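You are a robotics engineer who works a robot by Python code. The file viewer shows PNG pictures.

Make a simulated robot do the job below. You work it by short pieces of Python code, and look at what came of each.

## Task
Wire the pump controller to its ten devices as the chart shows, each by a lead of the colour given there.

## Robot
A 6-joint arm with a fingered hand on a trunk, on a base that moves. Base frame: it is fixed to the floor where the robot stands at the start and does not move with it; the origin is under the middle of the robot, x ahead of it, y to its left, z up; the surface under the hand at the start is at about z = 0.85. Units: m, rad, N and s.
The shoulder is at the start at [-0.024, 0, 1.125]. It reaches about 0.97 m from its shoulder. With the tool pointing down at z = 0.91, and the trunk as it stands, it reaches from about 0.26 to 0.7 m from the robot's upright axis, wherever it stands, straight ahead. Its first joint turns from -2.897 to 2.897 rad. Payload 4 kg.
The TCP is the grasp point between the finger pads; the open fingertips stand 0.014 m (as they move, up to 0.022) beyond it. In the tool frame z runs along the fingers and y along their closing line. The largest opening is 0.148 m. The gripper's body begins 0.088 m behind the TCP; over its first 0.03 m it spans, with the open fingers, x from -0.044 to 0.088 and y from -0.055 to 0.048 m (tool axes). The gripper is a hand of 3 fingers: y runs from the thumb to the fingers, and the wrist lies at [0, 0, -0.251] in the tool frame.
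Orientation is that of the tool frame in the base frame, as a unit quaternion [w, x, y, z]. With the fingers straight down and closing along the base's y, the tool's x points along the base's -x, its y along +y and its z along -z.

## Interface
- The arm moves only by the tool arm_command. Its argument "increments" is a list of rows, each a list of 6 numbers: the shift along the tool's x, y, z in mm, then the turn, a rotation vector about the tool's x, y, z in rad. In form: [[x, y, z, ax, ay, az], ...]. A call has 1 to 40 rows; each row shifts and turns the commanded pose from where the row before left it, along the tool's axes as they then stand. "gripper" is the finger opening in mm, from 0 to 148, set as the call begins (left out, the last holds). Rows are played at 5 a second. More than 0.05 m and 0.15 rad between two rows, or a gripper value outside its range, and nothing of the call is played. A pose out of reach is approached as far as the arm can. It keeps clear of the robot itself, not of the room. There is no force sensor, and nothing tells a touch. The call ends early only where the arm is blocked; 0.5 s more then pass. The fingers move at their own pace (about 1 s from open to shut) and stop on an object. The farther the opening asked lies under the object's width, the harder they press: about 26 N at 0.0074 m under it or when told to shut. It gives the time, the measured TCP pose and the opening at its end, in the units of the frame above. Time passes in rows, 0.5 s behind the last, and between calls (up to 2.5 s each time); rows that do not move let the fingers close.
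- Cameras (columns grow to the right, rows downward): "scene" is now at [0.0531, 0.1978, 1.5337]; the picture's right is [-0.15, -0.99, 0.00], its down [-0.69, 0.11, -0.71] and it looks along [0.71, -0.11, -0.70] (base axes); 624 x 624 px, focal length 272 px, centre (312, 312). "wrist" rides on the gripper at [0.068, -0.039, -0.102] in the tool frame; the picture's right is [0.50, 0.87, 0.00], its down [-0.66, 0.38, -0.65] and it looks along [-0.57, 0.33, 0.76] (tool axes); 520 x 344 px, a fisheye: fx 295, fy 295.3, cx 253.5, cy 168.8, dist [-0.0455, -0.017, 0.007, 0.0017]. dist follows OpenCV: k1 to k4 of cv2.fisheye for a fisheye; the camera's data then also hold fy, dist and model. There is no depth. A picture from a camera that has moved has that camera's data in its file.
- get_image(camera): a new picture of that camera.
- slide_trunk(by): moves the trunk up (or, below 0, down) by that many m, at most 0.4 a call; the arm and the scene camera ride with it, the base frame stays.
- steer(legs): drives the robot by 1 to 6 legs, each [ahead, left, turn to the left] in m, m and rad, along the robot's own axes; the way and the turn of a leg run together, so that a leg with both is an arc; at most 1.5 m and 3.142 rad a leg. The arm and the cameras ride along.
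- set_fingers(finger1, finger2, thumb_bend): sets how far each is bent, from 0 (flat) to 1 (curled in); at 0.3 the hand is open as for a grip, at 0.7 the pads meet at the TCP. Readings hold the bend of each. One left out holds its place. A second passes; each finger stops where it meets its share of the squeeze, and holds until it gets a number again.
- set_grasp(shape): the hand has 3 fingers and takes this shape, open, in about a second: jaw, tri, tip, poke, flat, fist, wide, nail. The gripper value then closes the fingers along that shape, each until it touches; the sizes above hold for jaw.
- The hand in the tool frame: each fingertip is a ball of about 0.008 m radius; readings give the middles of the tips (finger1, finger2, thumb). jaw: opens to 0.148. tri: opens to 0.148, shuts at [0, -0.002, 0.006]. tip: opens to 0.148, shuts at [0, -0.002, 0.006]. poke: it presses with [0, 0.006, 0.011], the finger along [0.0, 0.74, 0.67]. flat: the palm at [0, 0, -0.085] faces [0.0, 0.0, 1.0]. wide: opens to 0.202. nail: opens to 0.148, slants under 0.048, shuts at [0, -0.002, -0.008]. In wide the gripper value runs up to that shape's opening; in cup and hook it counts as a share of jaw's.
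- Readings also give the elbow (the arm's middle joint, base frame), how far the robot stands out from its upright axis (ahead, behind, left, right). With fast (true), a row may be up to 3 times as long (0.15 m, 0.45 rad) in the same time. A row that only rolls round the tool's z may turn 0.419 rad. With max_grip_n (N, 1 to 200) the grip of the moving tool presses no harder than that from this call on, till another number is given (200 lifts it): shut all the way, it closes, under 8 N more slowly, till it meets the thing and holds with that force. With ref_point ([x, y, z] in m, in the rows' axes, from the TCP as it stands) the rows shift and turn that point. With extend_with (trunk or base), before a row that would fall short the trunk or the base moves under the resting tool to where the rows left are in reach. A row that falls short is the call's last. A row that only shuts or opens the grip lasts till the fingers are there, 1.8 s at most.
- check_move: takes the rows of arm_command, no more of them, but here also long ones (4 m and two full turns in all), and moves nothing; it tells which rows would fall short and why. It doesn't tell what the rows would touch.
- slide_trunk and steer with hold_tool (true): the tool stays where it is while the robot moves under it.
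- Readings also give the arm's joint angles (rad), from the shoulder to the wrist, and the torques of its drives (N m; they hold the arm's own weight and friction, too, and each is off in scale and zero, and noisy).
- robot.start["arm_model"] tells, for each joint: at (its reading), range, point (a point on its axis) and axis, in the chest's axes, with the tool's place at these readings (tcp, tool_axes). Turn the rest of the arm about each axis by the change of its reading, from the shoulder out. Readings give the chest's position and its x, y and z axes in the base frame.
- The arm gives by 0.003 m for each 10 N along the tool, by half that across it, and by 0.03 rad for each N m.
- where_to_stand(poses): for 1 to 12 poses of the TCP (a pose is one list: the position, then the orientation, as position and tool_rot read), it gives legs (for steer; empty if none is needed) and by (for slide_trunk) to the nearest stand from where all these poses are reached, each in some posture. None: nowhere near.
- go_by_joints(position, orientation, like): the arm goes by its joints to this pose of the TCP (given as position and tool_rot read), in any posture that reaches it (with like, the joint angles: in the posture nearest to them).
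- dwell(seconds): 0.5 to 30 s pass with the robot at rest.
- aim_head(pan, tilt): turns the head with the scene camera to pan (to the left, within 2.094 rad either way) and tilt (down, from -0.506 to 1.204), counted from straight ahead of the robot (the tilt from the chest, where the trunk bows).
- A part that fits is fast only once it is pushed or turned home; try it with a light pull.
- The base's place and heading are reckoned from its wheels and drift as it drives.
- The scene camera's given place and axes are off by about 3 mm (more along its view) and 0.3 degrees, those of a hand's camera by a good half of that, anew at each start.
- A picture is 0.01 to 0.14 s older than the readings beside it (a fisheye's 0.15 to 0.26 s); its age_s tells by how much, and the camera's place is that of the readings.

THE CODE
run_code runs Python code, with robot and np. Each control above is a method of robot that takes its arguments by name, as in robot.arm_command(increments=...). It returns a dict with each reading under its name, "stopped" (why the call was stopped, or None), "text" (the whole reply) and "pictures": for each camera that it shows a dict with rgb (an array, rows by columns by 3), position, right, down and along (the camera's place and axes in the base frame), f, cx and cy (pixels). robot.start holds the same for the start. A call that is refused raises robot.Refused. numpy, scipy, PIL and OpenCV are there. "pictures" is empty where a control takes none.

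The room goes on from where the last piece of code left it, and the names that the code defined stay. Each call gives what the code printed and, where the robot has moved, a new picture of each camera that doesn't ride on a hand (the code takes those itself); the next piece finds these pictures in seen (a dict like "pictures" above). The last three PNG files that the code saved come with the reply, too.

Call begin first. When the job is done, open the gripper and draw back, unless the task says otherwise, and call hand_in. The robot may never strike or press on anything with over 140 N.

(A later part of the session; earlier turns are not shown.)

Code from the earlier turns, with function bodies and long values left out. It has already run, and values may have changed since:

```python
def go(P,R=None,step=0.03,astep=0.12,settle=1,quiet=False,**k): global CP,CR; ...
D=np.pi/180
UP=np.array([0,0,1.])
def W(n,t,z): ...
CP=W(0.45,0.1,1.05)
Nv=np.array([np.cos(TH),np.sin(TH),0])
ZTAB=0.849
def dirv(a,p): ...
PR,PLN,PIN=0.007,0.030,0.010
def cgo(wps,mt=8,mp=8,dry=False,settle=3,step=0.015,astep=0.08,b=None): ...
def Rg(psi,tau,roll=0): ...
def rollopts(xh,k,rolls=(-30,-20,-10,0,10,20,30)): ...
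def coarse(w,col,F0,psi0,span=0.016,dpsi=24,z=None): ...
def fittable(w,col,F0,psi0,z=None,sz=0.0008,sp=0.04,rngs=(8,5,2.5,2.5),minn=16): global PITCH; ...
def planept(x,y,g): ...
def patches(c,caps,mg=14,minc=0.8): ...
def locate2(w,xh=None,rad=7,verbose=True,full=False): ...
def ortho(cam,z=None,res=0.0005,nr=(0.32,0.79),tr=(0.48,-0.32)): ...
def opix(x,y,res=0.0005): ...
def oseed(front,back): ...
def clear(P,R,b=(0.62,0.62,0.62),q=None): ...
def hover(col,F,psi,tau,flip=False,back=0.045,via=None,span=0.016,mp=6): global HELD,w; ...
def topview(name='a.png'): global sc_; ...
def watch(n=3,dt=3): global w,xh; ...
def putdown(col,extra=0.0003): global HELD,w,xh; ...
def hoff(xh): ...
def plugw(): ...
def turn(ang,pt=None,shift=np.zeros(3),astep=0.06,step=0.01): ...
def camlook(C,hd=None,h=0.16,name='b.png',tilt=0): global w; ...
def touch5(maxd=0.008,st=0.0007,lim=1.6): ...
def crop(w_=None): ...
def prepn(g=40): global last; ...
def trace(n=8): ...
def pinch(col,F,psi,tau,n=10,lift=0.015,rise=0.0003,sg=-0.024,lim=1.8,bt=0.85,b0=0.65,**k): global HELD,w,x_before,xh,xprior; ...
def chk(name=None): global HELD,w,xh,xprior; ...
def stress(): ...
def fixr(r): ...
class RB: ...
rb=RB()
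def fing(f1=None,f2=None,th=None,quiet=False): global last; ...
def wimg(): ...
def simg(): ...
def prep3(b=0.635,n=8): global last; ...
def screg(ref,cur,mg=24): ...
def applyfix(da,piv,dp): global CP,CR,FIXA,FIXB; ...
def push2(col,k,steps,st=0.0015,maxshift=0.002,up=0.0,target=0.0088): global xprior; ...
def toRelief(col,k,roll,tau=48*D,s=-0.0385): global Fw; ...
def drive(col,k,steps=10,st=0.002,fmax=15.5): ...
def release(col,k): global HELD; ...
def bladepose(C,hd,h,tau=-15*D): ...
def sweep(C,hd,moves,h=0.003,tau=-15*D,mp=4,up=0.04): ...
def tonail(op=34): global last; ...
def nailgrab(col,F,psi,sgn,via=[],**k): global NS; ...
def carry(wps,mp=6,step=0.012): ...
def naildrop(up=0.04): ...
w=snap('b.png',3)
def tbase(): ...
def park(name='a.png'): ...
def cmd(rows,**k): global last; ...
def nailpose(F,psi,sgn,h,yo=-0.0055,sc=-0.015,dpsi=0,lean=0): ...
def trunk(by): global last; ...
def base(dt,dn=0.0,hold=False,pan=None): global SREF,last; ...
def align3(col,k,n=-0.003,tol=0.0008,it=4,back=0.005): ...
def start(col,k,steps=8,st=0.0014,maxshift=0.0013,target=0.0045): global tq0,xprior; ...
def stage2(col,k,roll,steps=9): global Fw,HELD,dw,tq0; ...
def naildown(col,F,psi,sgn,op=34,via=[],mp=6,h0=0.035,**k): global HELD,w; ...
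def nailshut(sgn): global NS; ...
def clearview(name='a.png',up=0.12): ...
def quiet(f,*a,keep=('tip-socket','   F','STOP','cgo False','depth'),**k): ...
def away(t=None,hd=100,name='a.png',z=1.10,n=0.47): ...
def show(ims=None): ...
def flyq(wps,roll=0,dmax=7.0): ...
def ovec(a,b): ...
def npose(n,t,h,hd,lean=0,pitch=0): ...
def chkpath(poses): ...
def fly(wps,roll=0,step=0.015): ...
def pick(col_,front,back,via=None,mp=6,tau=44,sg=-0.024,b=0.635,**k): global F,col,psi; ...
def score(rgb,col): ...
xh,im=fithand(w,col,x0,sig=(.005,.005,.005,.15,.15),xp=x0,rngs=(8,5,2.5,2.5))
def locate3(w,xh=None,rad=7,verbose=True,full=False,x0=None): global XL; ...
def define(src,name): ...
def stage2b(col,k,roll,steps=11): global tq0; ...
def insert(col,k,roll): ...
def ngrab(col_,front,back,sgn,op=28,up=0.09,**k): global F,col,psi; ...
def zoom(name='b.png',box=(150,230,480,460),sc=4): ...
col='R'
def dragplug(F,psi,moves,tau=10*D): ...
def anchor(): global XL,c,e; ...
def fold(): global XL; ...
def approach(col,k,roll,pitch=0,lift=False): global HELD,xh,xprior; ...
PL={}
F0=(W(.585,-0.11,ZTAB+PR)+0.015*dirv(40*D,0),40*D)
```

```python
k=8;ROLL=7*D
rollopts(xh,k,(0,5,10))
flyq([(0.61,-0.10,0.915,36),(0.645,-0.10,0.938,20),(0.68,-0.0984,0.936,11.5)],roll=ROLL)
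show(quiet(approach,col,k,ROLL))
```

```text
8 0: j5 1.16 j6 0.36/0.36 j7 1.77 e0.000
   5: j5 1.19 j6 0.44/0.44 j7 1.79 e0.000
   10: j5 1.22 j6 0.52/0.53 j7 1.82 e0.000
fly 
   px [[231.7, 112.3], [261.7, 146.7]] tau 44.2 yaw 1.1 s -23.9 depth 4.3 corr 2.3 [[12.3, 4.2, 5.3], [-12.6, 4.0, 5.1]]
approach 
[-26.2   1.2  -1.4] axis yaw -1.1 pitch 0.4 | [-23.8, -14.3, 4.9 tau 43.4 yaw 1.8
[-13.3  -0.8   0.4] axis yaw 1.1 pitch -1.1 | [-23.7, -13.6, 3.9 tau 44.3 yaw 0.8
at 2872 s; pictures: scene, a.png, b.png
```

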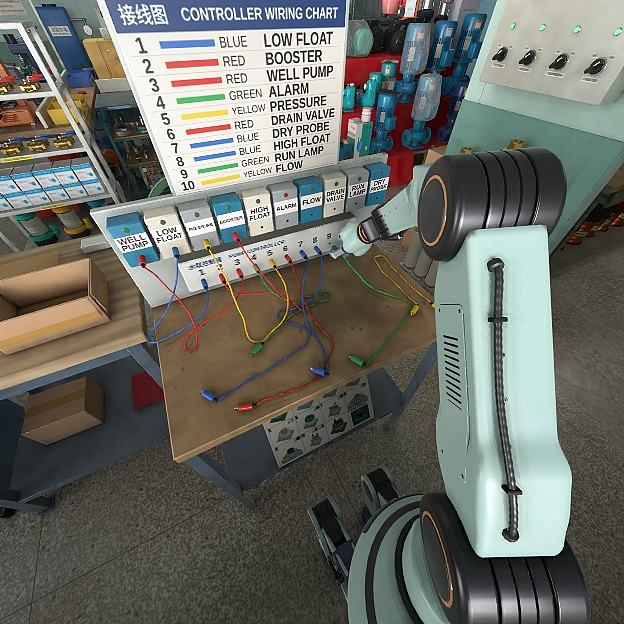

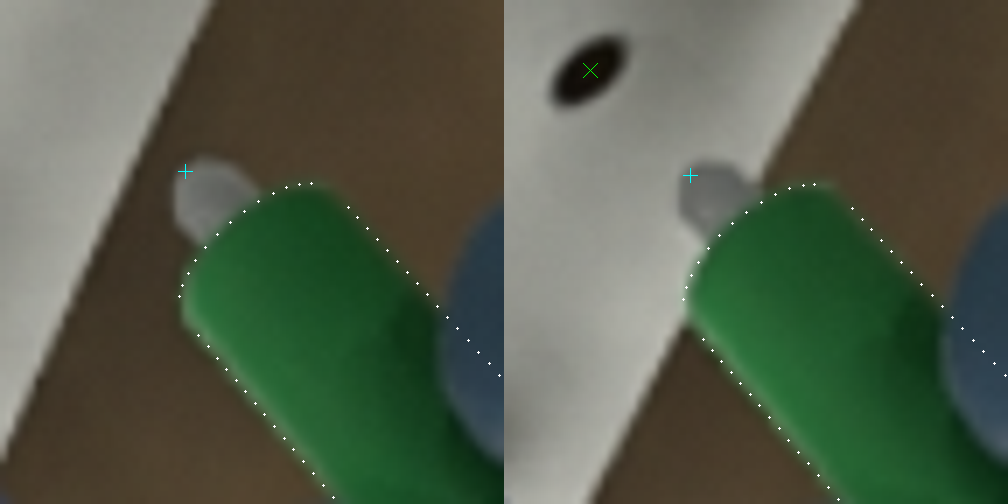

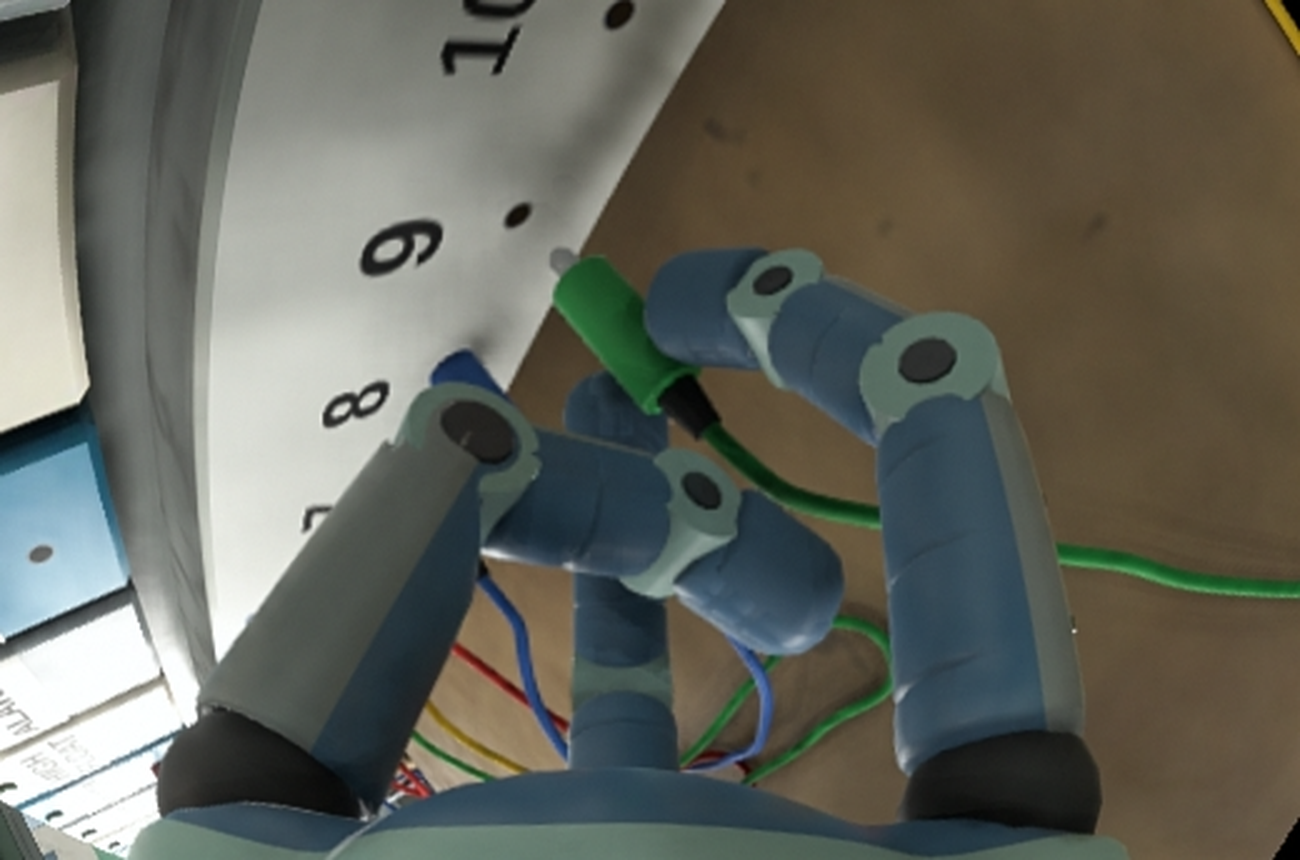

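```python
insert(col,k,ROLL)
away(0.16,hd=110,name='c.png')
```

```text
align3 
[-3.7 -0.2 -0.5] axis yaw 1.4 pitch -2.0 | [-23.5, -13.5, 3.5 tau 45.2 yaw 0.6
start 
[-2.4 -0.4 -0.6] axis yaw 0.3 pitch -0.7 | [-23.7, -14.1, 4.5 tau 43.8 yaw 1.5   F [ 0.2  0.  -0.2] s -24.1
[-1.2 -0.1 -0.6] axis yaw 1.1 pitch -1.6 | [-23.6, -13.6, 3.8 tau 44.9 yaw 0.8   F [ 0.4  0.1 -0.1] s -23.8
[-1.1  0.8  0.2] axis yaw 1.1 pitch -2.3 | [-24.2, -13.8, 3.7 tau 45.6 yaw 1.0   F [ 0.4 -0.  -0.5] s -24.1
[-0.4 -0.4  0.9] axis yaw -1.0 pitch -1.0 | [-24.6, -13.0, 2.4 tau 43.9 yaw 3.0   F [0.4 0.2 0.3] s -24.3
[ 1.  -0.5  0.9] axis yaw -0.7 pitch -1.2 | [-24.0, -12.9, 2.3 tau 44.2 yaw 2.6   F [ 1.8 -0.   0.6] s -23.6
[ 2.1 -0.3  0.5] axis yaw -0.5 pitch -0.3 | [-23.8, -13.0, 2.6 tau 43.4 yaw 2.0   F [3.7 0.1 0.2] s -23.3
[ 2.3 -0.4  0.6] axis yaw -0.9 pitch -0.8 | [-23.4, -13.0, 2.6 tau 43.7 yaw 2.5   F [4.3 0.  0.1] s -23.5
[ 2.4 -0.5  0.9] axis yaw -0.3 pitch 0.3 | [-22.9, -12.7, 1.5 tau 42.6 yaw 1.9   F [ 5.5 -0.1 -0.1] s -22.9
[ 3.1 -0.4  0.8] axis yaw -1.6 pitch 0.8 | [-22.5, -12.8, 1.8 tau 42.0 yaw 3.0   F [ 5.1 -0.   0.2] s -22.7
[ 3.1 -1.3  1.1] axis yaw 0.3 pitch 1.1 | [-19.8, -10.9, 0.6 tau 41.9 yaw 1.1   F [ 4.9  0.  -0.2] s -19.6
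stage2 
[ 3.3 -0.4  0.9] axis yaw 0.0 pitch 2.4 | [-28.1, -24.1, -2.4 tau 40.8 yaw 1.3
[3.7 0.2 0.3] axis yaw 0.3 pitch 1.9 | [-41.6, -21.6, -4.3 tau 46.0 yaw -0.7
[ 4.7  0.9 -0.6] axis yaw -1.0 pitch -1.7 | [-38.3, -9.8, 0.7 tau 49.4 yaw 1.1
[ 4.5  0.8 -0.4] axis yaw -0.8 pitch -1.0 | [-37.1, -10.2, -0.7 tau 48.7 yaw 0.8   F [ 4.3 -0.2  0.5]
[3.8 0.3 0.1] axis yaw 0.8 pitch -0.3 | [-35.8, -9.2, -0.9 tau 48.2 yaw -0.9   F [ 5.5 -0.3  1. ]
[ 4.  -0.1  0.3] axis yaw 1.4 pitch 0.3 | [-35.3, -9.4, -0.7 tau 47.6 yaw -1.5   F [ 8.7 -0.1  0.9]
[ 4.4 -0.2  0.3] axis yaw 0.8 pitch 1.2 | [-35.8, -8.8, -1.4 tau 46.6 yaw -1.1   F [10.5  0.   0.9]
[5.1 0.1 0.1] axis yaw 0.5 pitch 2.9 | [-35.9, -8.9, -1.2 tau 44.7 yaw -1.1   F [11.  -0.1  1.9]
[ 9.1  0.3 -0.2] axis yaw -0.8 pitch 2.7 | [-36.0, -9.4, -0.4 tau 44.7 yaw 0.2   F [ 9.3 -0.   1.1]
[ 9.2  0.3 -0.1] axis yaw -0.1 pitch 2.3 | [-35.6, -9.1, -0.8 tau 45.3 yaw -0.5   F [11.7 -0.2  1.3]
[9.  0.2 0. ] axis yaw 0.3 pitch 1.4 | [-34.9, -9.1, -1.9 tau 46.2 yaw -0.7   F [14.8 -0.7  0.1]
[ 9.2  0.2 -0.1] axis yaw -0.1 pitch 1.9 | [-36.3, -9.4, -1.6 tau 45.6 yaw -0.3   F [18.5 -0.8 -0.3]
release 
[ 8.9  0.3 -0.1] axis yaw 0.7 pitch -0.2 | [-37.5, -20.1, -5.2 tau 48.0 yaw -0.9
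{0: 9.5, 1: 9.1, 11: 9.5, 3: 8.7, 2: 9.1, 10: 10.9, 4: 9.1, 13: 8.8, 12: 9.2, 7: 9.0, 5: 8.9, 6: 9.1, 8: 8.8}
cgo True 19 rows dip 0 err 0.0000 jump 0.15 table 121.5 tip panel 40.1 tip-plug8 j6 0.48..1.39 qend [0.05 0.08 0.   1.58 0.36 1.39 1.28]
at ntz [0.4696 0.162  1.0966] err [-0.8  1.9 -3.4] [1.1 0.5 0.9] j [0.052, 0.086, 0.0, 1.581, 0.36, 1.381, 1.285]
at 2906 s; pictures: scene, a.png, b.png, c.png
```

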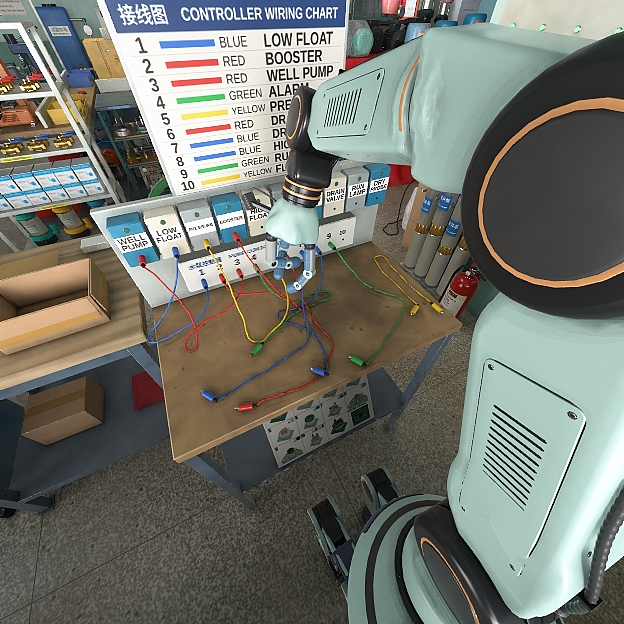

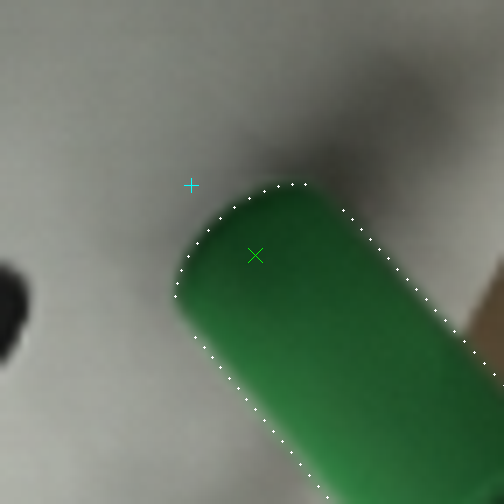

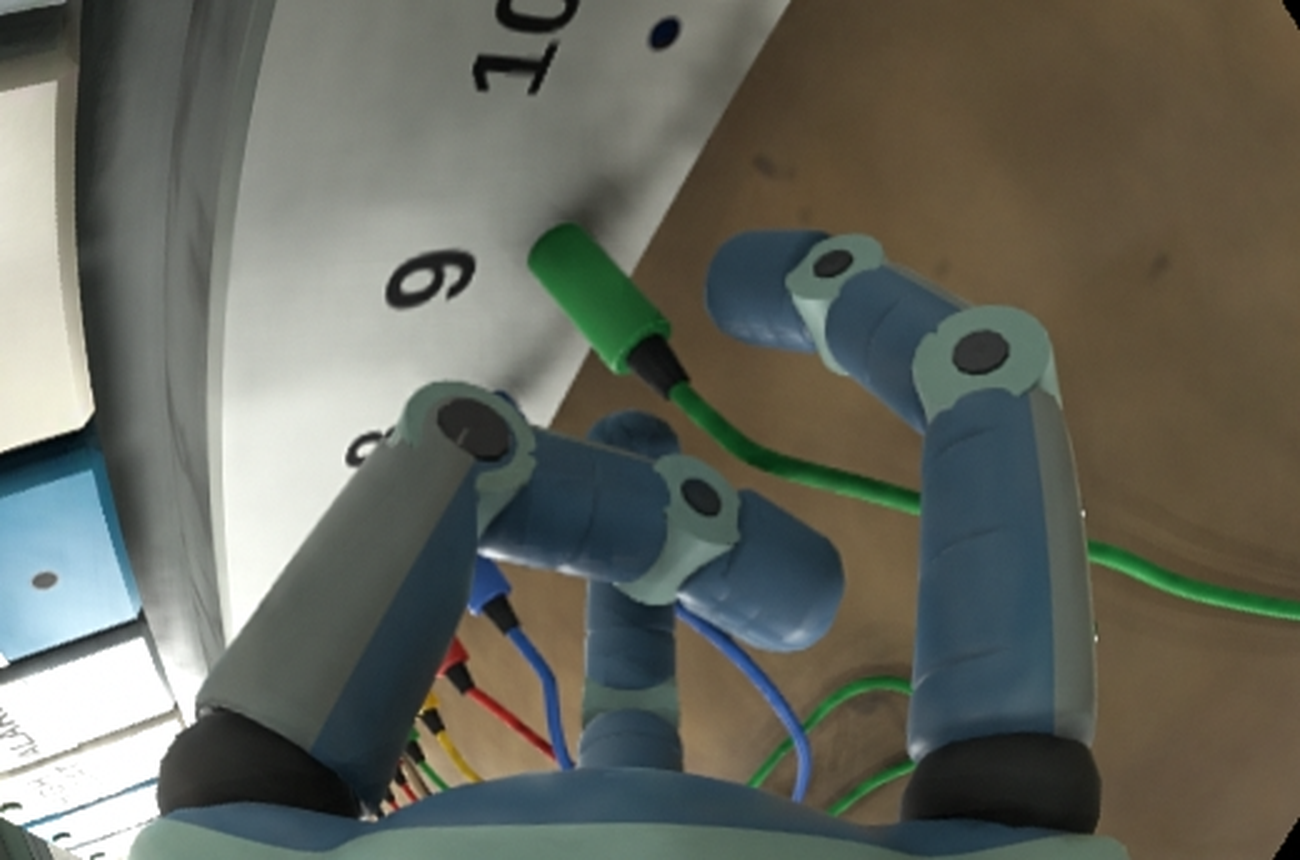

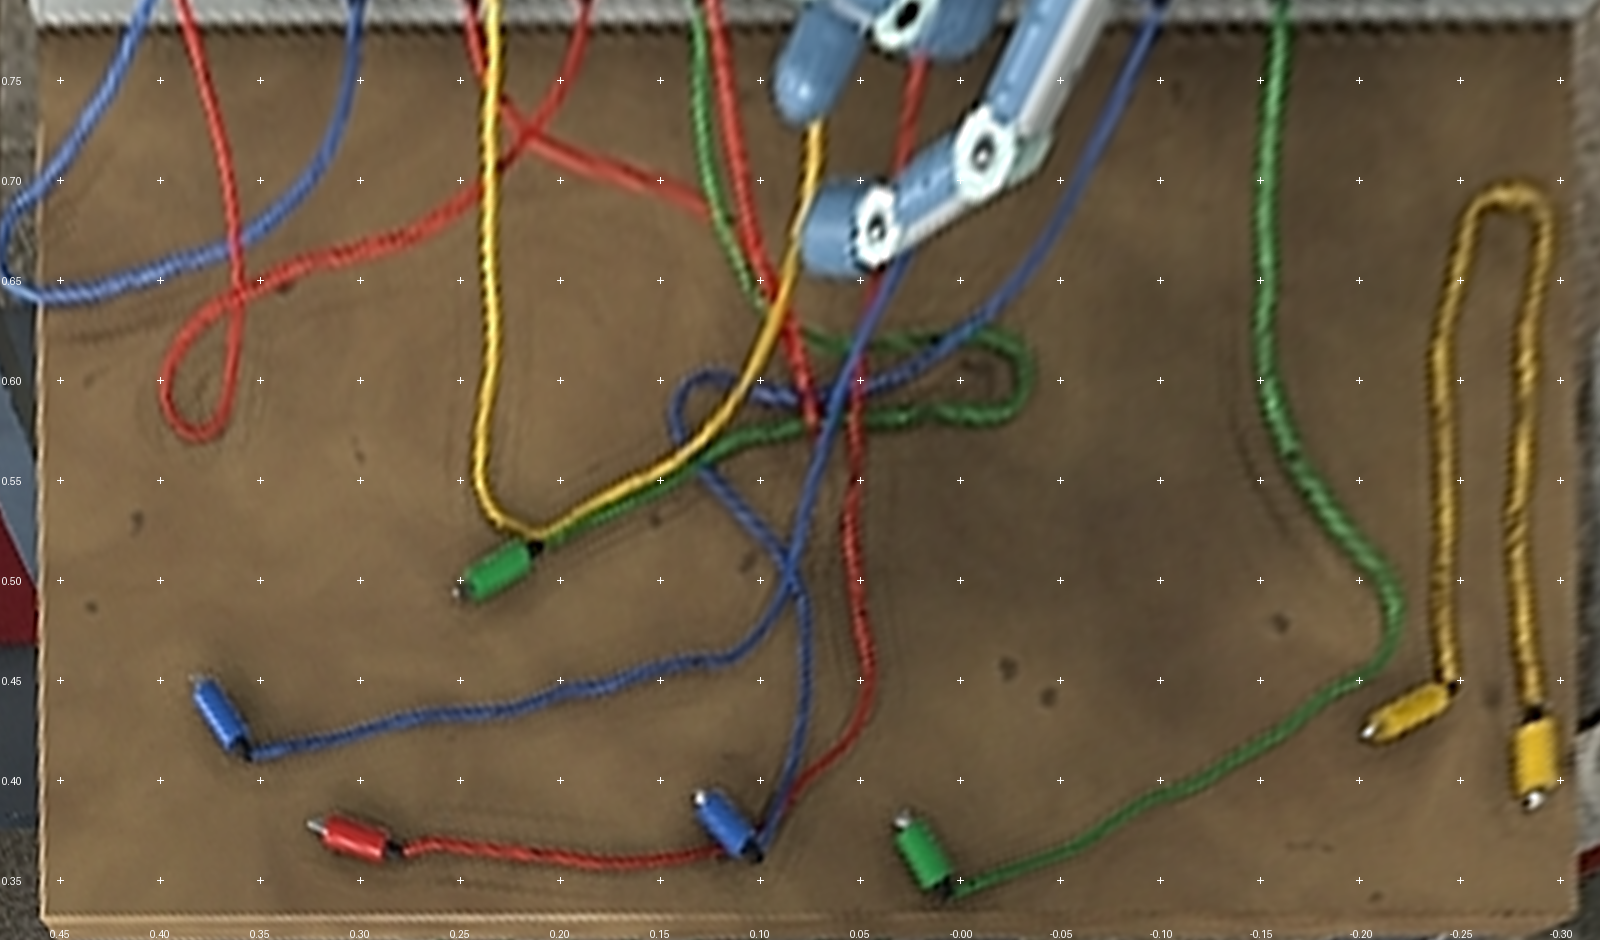

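```python
cgo([(W(0.44,-0.05,1.02),Rg(101*D,0))],step=0.03,astep=0.12,settle=0)
camlook(W(0.405,-0.28,ZTAB),h=0.17)
YB=0.62
for nm,cc,a,b in [('Y2b','Y',(1535,790),(1535,724)),('Y2a','Y',(1380,728),(1442,696))]:
    try:
        F,psi=oseed(a,b);F,psi=coarse(w,cc,F,psi,span=0.008);F,psi,im=fittable(w,cc,F,psi);PL[nm]=(F,psi)
    except Exception as ex: print(nm,ex)
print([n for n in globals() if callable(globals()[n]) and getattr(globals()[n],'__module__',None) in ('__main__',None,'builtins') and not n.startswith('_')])
```

```text
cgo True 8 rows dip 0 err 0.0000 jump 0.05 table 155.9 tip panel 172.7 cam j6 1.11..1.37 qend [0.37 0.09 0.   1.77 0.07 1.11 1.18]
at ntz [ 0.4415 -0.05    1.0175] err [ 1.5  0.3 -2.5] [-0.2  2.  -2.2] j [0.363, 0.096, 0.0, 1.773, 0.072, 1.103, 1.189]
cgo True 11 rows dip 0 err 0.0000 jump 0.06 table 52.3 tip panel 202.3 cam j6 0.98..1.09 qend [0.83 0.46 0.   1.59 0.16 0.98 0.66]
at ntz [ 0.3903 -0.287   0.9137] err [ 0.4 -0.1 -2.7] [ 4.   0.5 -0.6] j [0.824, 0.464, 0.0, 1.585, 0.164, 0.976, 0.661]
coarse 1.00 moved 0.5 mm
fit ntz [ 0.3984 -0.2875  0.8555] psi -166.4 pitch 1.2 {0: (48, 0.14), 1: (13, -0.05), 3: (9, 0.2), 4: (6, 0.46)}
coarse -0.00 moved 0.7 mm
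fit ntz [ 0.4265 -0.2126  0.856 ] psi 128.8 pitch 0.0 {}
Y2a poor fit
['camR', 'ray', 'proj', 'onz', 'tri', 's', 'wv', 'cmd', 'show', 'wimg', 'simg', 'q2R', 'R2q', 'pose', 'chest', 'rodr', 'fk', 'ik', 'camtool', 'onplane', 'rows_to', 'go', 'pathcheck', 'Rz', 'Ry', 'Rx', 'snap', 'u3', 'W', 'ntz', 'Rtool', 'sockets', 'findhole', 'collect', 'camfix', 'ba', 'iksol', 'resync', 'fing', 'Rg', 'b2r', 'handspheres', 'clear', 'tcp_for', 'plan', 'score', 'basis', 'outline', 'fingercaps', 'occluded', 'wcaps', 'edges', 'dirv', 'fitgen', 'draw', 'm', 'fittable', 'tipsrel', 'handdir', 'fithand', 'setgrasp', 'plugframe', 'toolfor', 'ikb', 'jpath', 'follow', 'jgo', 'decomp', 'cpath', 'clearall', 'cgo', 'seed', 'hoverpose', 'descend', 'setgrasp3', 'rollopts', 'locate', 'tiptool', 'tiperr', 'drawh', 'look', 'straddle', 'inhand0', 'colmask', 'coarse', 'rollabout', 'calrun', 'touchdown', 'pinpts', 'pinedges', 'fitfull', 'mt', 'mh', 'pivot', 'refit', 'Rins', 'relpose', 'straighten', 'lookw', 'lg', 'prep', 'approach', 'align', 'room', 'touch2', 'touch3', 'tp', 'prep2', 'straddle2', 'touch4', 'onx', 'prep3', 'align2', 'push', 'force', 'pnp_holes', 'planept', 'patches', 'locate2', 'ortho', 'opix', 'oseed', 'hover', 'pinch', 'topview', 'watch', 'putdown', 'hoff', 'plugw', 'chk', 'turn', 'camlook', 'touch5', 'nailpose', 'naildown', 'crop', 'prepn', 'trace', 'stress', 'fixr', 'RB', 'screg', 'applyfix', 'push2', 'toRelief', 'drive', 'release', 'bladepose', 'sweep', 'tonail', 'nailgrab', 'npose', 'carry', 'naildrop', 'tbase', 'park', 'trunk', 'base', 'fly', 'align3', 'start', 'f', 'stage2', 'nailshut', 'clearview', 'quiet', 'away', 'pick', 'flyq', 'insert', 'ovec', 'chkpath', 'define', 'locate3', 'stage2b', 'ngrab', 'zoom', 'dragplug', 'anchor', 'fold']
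at 2911 s; pictures: scene, a.png, b.png
```

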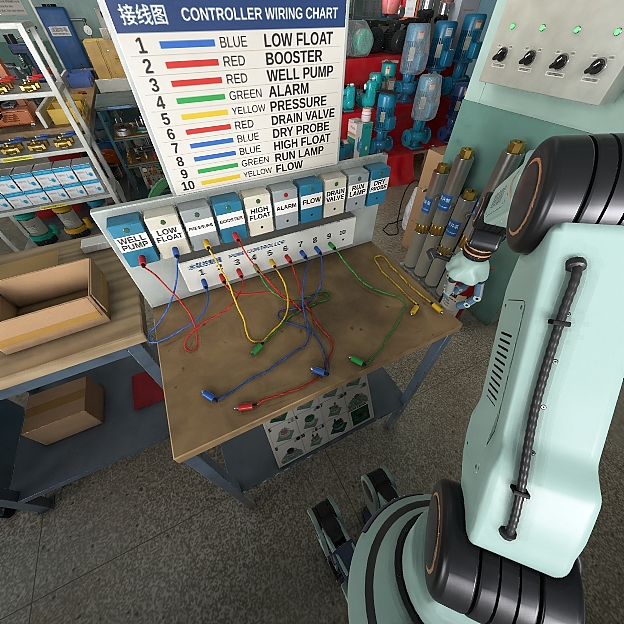

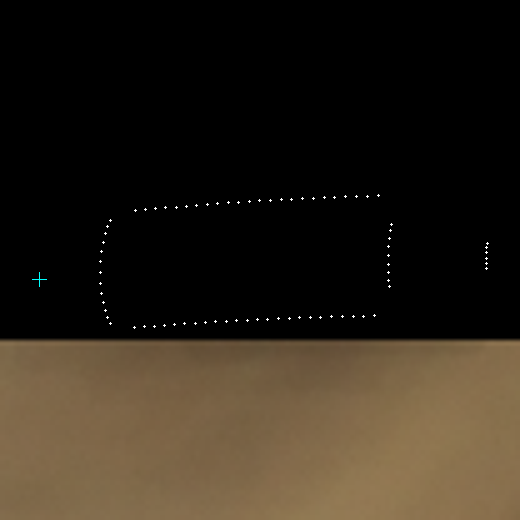

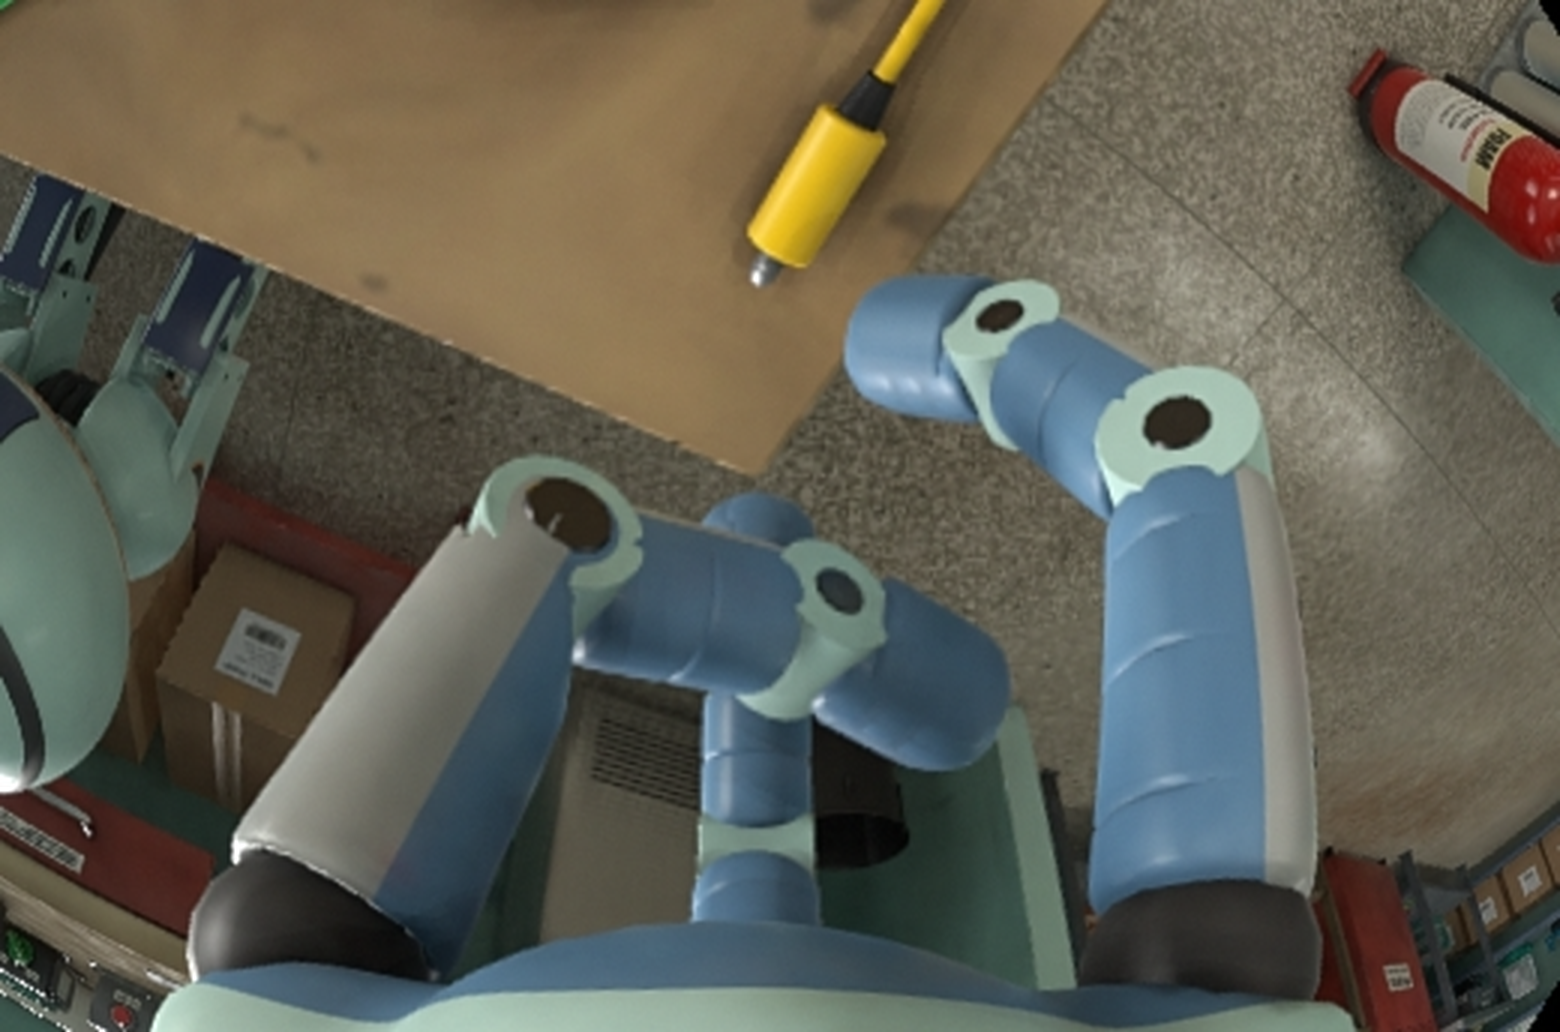

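```python
cgo([(W(0.41,-0.27,0.97),Rg(150*D,0)),(W(0.41,-0.27,0.97),Rg(210*D,0)),(W(0.41,-0.28,0.96),Rg(275*D,0))],step=0.03,astep=0.14,settle=0)
tonail(28)
ngrab('Y',PL['Y2b'],None,+1)
carry([(.415,-.28,0.05,193),(.45,-.26,0.20,190)])
topview('a.png')
```

```text
cgo True 24 rows dip 0 err 0.0000 jump 0.13 table 60.0 tip panel 251.1 cam j6 1.00..1.11 qend [ 0.8   0.43  0.    1.49  0.15  1.1  -2.32]
at ntz [ 0.4095 -0.2806  0.959 ] err [-0.4 -0.7 -1. ] [-0.1  2.   0.3] j [0.799, 0.433, 0.0, 1.492, 0.147, 1.094, -2.321]
[ 0.3984 -0.2875  0.8555] -166.37745613514366
naildown 
fit ntz [ 0.3994 -0.286   0.8548] psi -166.1 pitch 1.5 {0: (48, 0.02), 1: (6, 0.1), 2: (5, 0.22), 4: (2, 1.71)}
fit ntz [ 0.3994 -0.2857  0.8545] psi -167.1 pitch -1.2 {0: (38, 0.09), 1: (6, 0.03), 2: (5, 1.2), 4: (6, 0.12)}
touch after 4.9 mm [ 1.54  0.33 -0.02] z 0.8488
   2932.9 [0.74, 0.74, 0.58] [[6.9, 7.6, -11.1], [-7.8, 8.6, -11.0], [-0.6, -17.3, -8.5]] [1.74, -21.05, 0.52, -6.7, 0.02, 0.07, 0.01]
gap 0.0142
cgo True 16 rows dip 0 err 0.0000 jump 0.03 table 27.4 dip panel 219.0 wrist j6 0.92..1.35 qend [ 0.74  0.4   0.    1.26  0.13  1.35 -2.3 ]
at ntz [ 0.45   -0.2547  1.048 ] err [-0.3  1.3 -3. ] [-4.2  1.6  1.3] j [0.731, 0.398, 0.0, 1.265, 0.12, 1.342, -2.302]
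at 2937 s; pictures: scene, b.png, a.png
```

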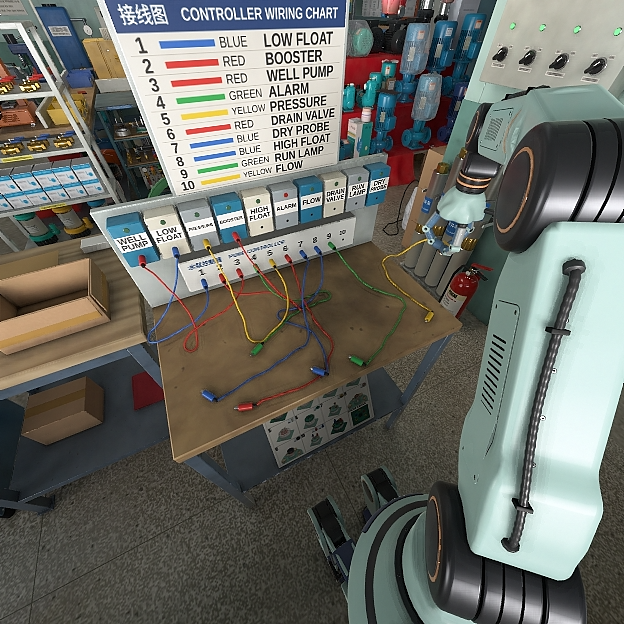

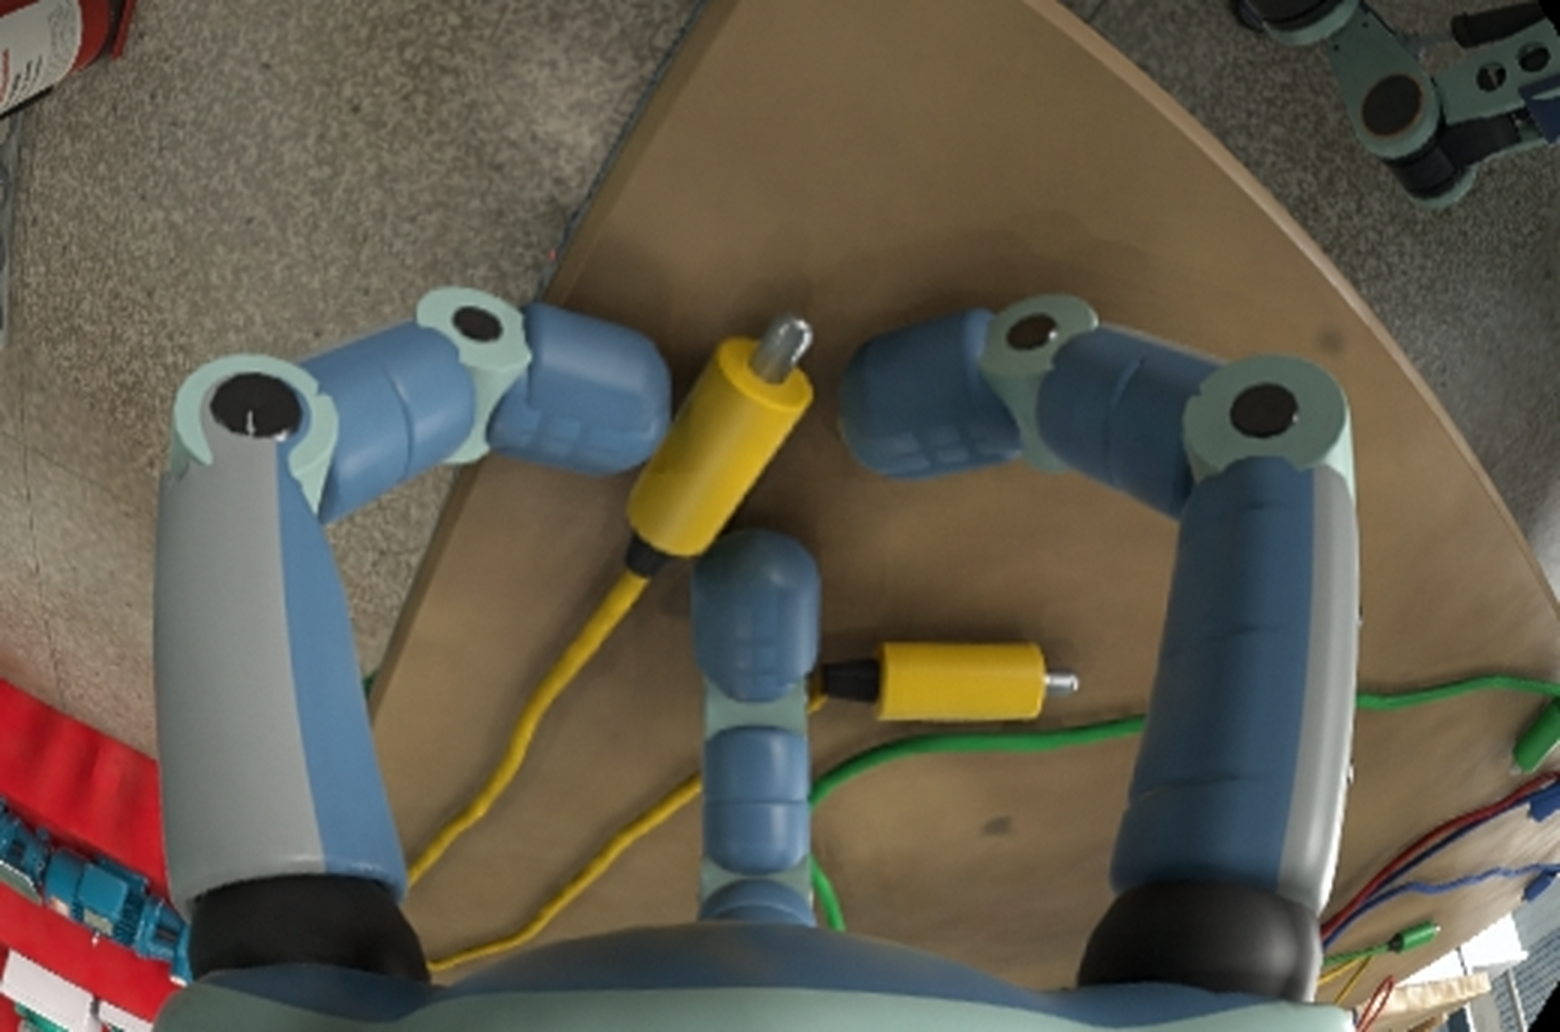

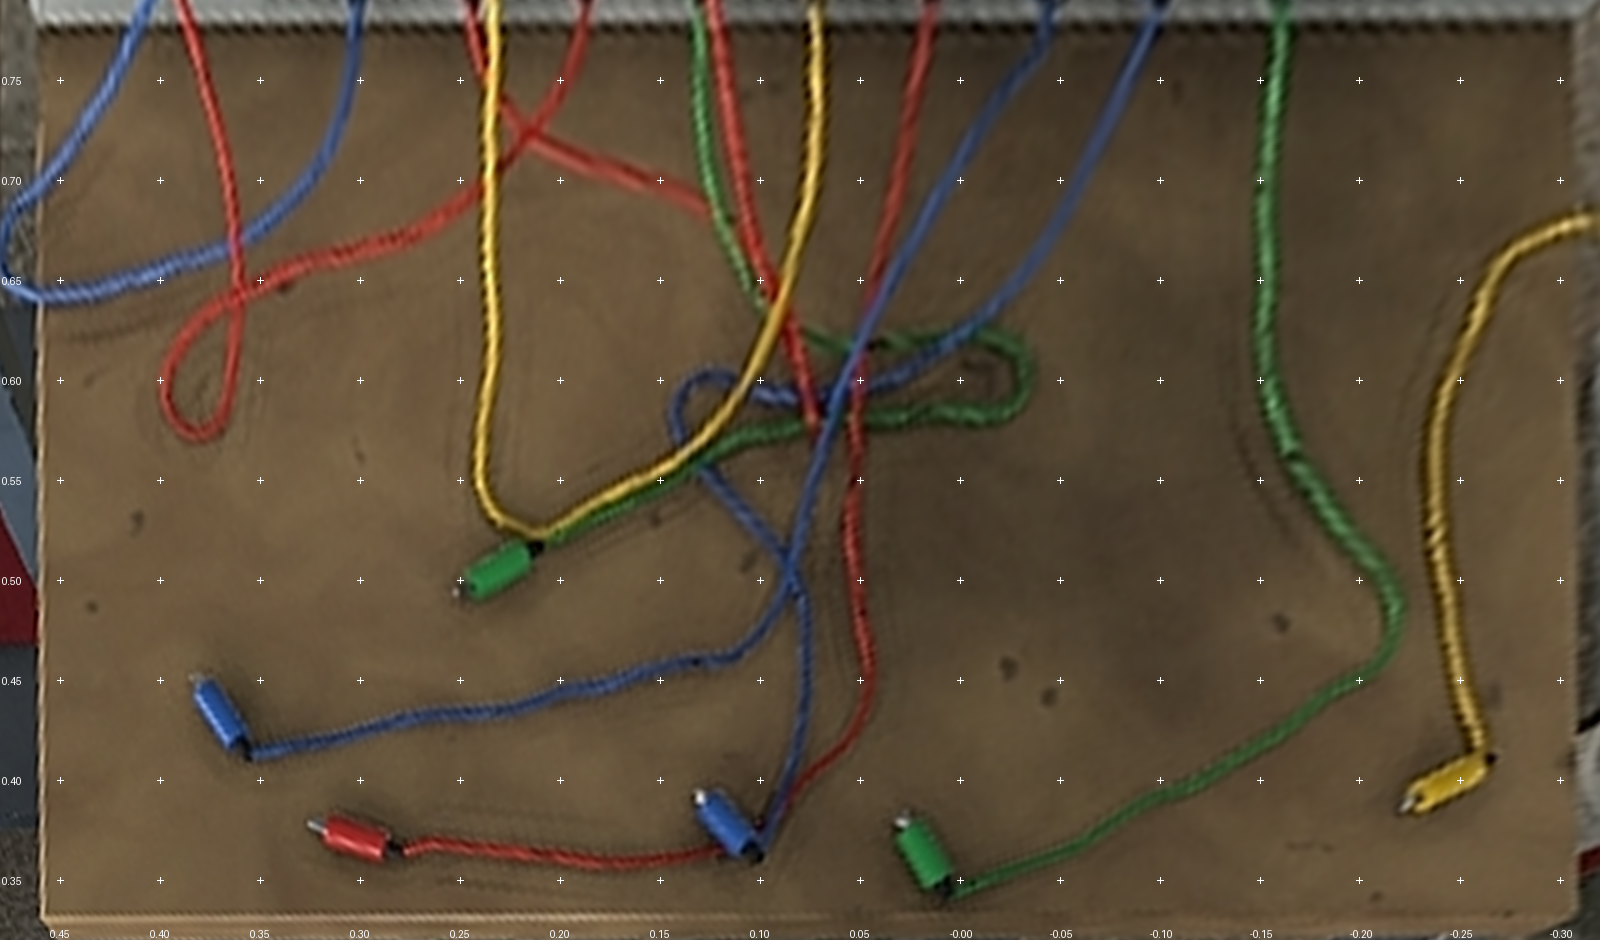

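```python
carry([(.50,-.22,0.27,188,0)]);trunk(0.10)
path=[(.50,-.20,0.36,185,3),(.48,-.19,0.47,180,10),(.46,-.19,0.57,175,20),(.46,-.17,0.67,165,30)]
path2=[(.48,-.12,0.67,120,30),(.52,-.06,0.67,70,32),(.56,0.005,0.66,25,35),(.56,0.005,0.61,25,30)]
chkpath([npose(*p) for p in path+path2])
carry(path[:2]);topview('b.png')
carry(path[2:]);last=rb.dwell(seconds=2)
carry(path2[:3],step=0.008);last=rb.dwell(seconds=6)
carry(path2[3:],step=0.006);last=rb.dwell(seconds=2);topview('a.png')
```

```text
cgo True 8 rows dip 0 err 0.0000 jump 0.05 table 207.2 dip panel 168.9 wrist j6 1.38..1.59 qend [ 0.63  0.44  0.    0.96  0.11  1.59 -2.14]
at ntz [ 0.5002 -0.2159  1.1191] err [-0.   0.1 -1.9] [1.8 2.2 0.1] j [0.632, 0.445, 0.0, 0.969, 0.108, 1.583, -2.136]
[-0.291, 0.026] [-0.025061652499204407, 0.0965834054206042, 1.1463000000000005] [] [ 0.5  1.8 -4.7]
resync [ 0.5332 -0.1111  1.1169] [-0.9 -0.9  1.5]
every row is in reach
fingertips at the last pose, as now bent (base frame): [[0.549, 0.098, 1.476], [0.537, 0.092, 1.468], [0.536, 0.119, 1.467]]
cgo True 19 rows dip 0 err 0.0000 jump 0.02 table 274.7 dip panel 170.3 wrist j6 1.27..1.58 qend [ 0.66  0.26  0.    1.07  0.18  1.58 -2.02]
at ntz [ 0.4807 -0.1858  1.3215] err [-0.1  0.2  0.4] [ 1.7  1.3 -0.3] j [0.663, 0.265, 0.0, 1.065, 0.175, 1.583, -2.012]
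cgo True 18 rows dip 0 err 0.0000 jump 0.16 table 474.3 dip panel 207.8 pip j6 1.59..1.96 qend [ 0.83  0.39  0.    0.28  0.49  1.96 -1.63]
at ntz [ 0.4624 -0.1664  1.5222] err [0.8 0.2 0.3] [-4.6  0.8 -4.6] j [0.82, 0.428, 0.0, 0.192, 0.496, 2.002, -1.6]
cgo False 48 rows dip 0.75 err 0.0856 jump 0.36 table 614.4 fore panel 136.6 pip j6 1.57..2.01 qend [0.29 0.17 0.   0.69 0.19 1.57 1.11]
Traceback (most recent call last):
  File "code293", line 7, in <module>
    carry(path2[:3],step=0.008);last=rb.dwell(seconds=6)
    ~~~~~^^^^^^^^^^^^^^^^^^^^^^
  File "code179", line 17, in carry
    cgo([npose(*p) for p in wps],mt=-8,mp=mp,settle=1,step=step,astep=0.1,b=(0.6,0.6,0.6))
    ~~~^^^^^^^^^^^^^^^^^^^^^^^^^^^^^^^^^^^^^^^^^^^^^^^^^^^^^^^^^^^^^^^^^^^^^^^^^^^^^^^^^^^
  File "code30", line 42, in cgo
    if not ok: raise RuntimeError('plan rejected')
               ^^^^^^^^^^^^^^^^^^^^^^^^^^^^^^^^^^^
RuntimeError: plan rejected
at 2957 s; pictures: scene, b.png
```

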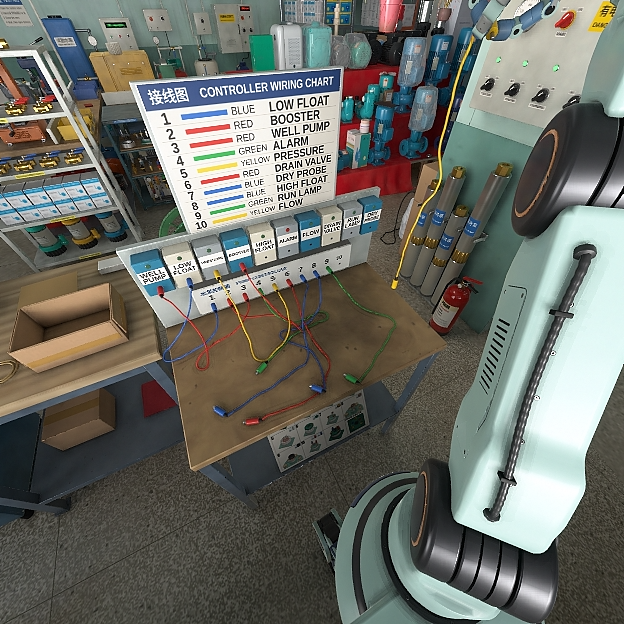

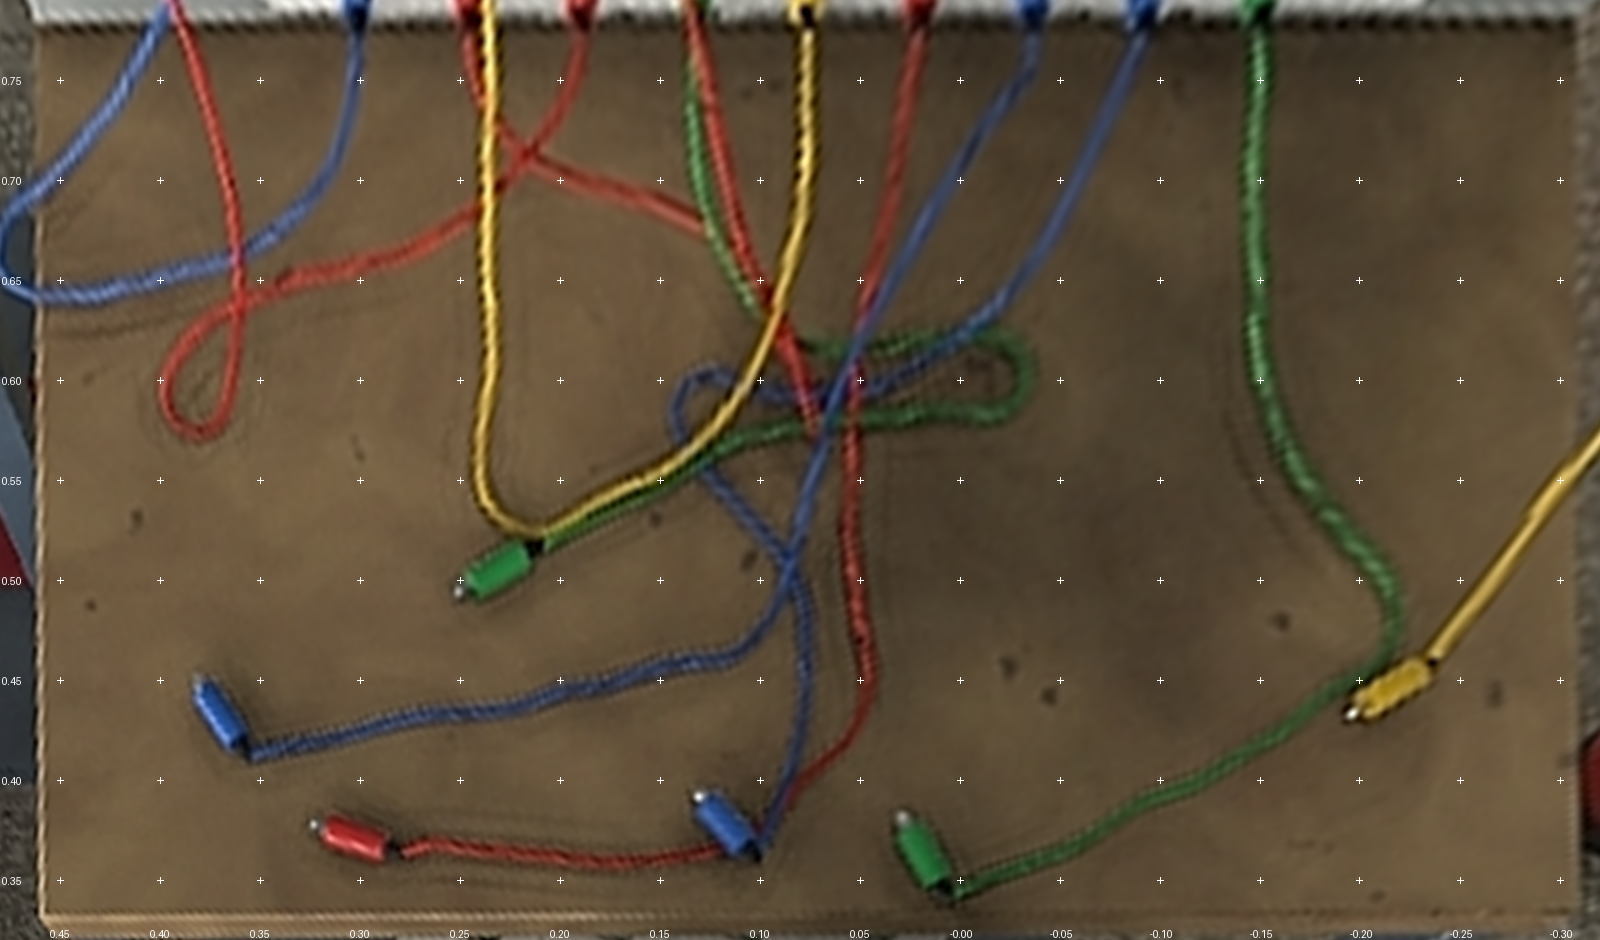

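```python
go(*npose(.45,-.15,0.645,160,33),step=0.006,astep=0.03,settle=1)
path2=[(.47,-.11,0.645,120,33),(.51,-.06,0.645,70,35),(.56,0.005,0.64,25,35),(.56,0.005,0.61,25,30)]
chkpath([npose(*p) for p in path2])
carry(path2[:3],step=0.008);last=rb.dwell(seconds=6)
carry(path2[3:],step=0.006);last=rb.dwell(seconds=2);topview('a.png')
```

```text
at [ 0.4733 -0.0531  1.4991] err mm [1.4 0.6 2. ] rot mrad [-1.6  2.1 -3.3] j [0.819, 0.084, 0.0, 0.892, 0.482, 1.644, -1.674]
every row is in reach
fingertips at the last pose, as now bent (base frame): [[0.55, 0.098, 1.476], [0.537, 0.093, 1.469], [0.536, 0.118, 1.467]]
cgo True 26 rows dip 0 err 0.0000 jump 0.11 table 622.1 dip panel 140.3 dip j6 1.47..1.64 qend [0.29 0.11 0.   0.86 0.19 1.47 1.09]
at ntz [0.5621 0.0003 1.492 ] err [ 1.5 -0.6  0.5] [-5.7  1.9 -0.7] j [0.284, 0.119, 0.0, 0.845, 0.185, 1.478, 1.096]
cgo True 6 rows dip 0 err 0.0000 jump 0.02 table 594.4 dip panel 138.1 dip j6 1.48..1.50 qend [0.27 0.13 0.   0.89 0.16 1.5  1.1 ]
at ntz [0.5617 0.0007 1.4611] err [ 1.  -0.2 -0.4] [-1.  -3.3 -0.1] j [0.269, 0.136, 0.0, 0.883, 0.161, 1.501, 1.101]
at 2975 s; pictures: scene, a.png
```

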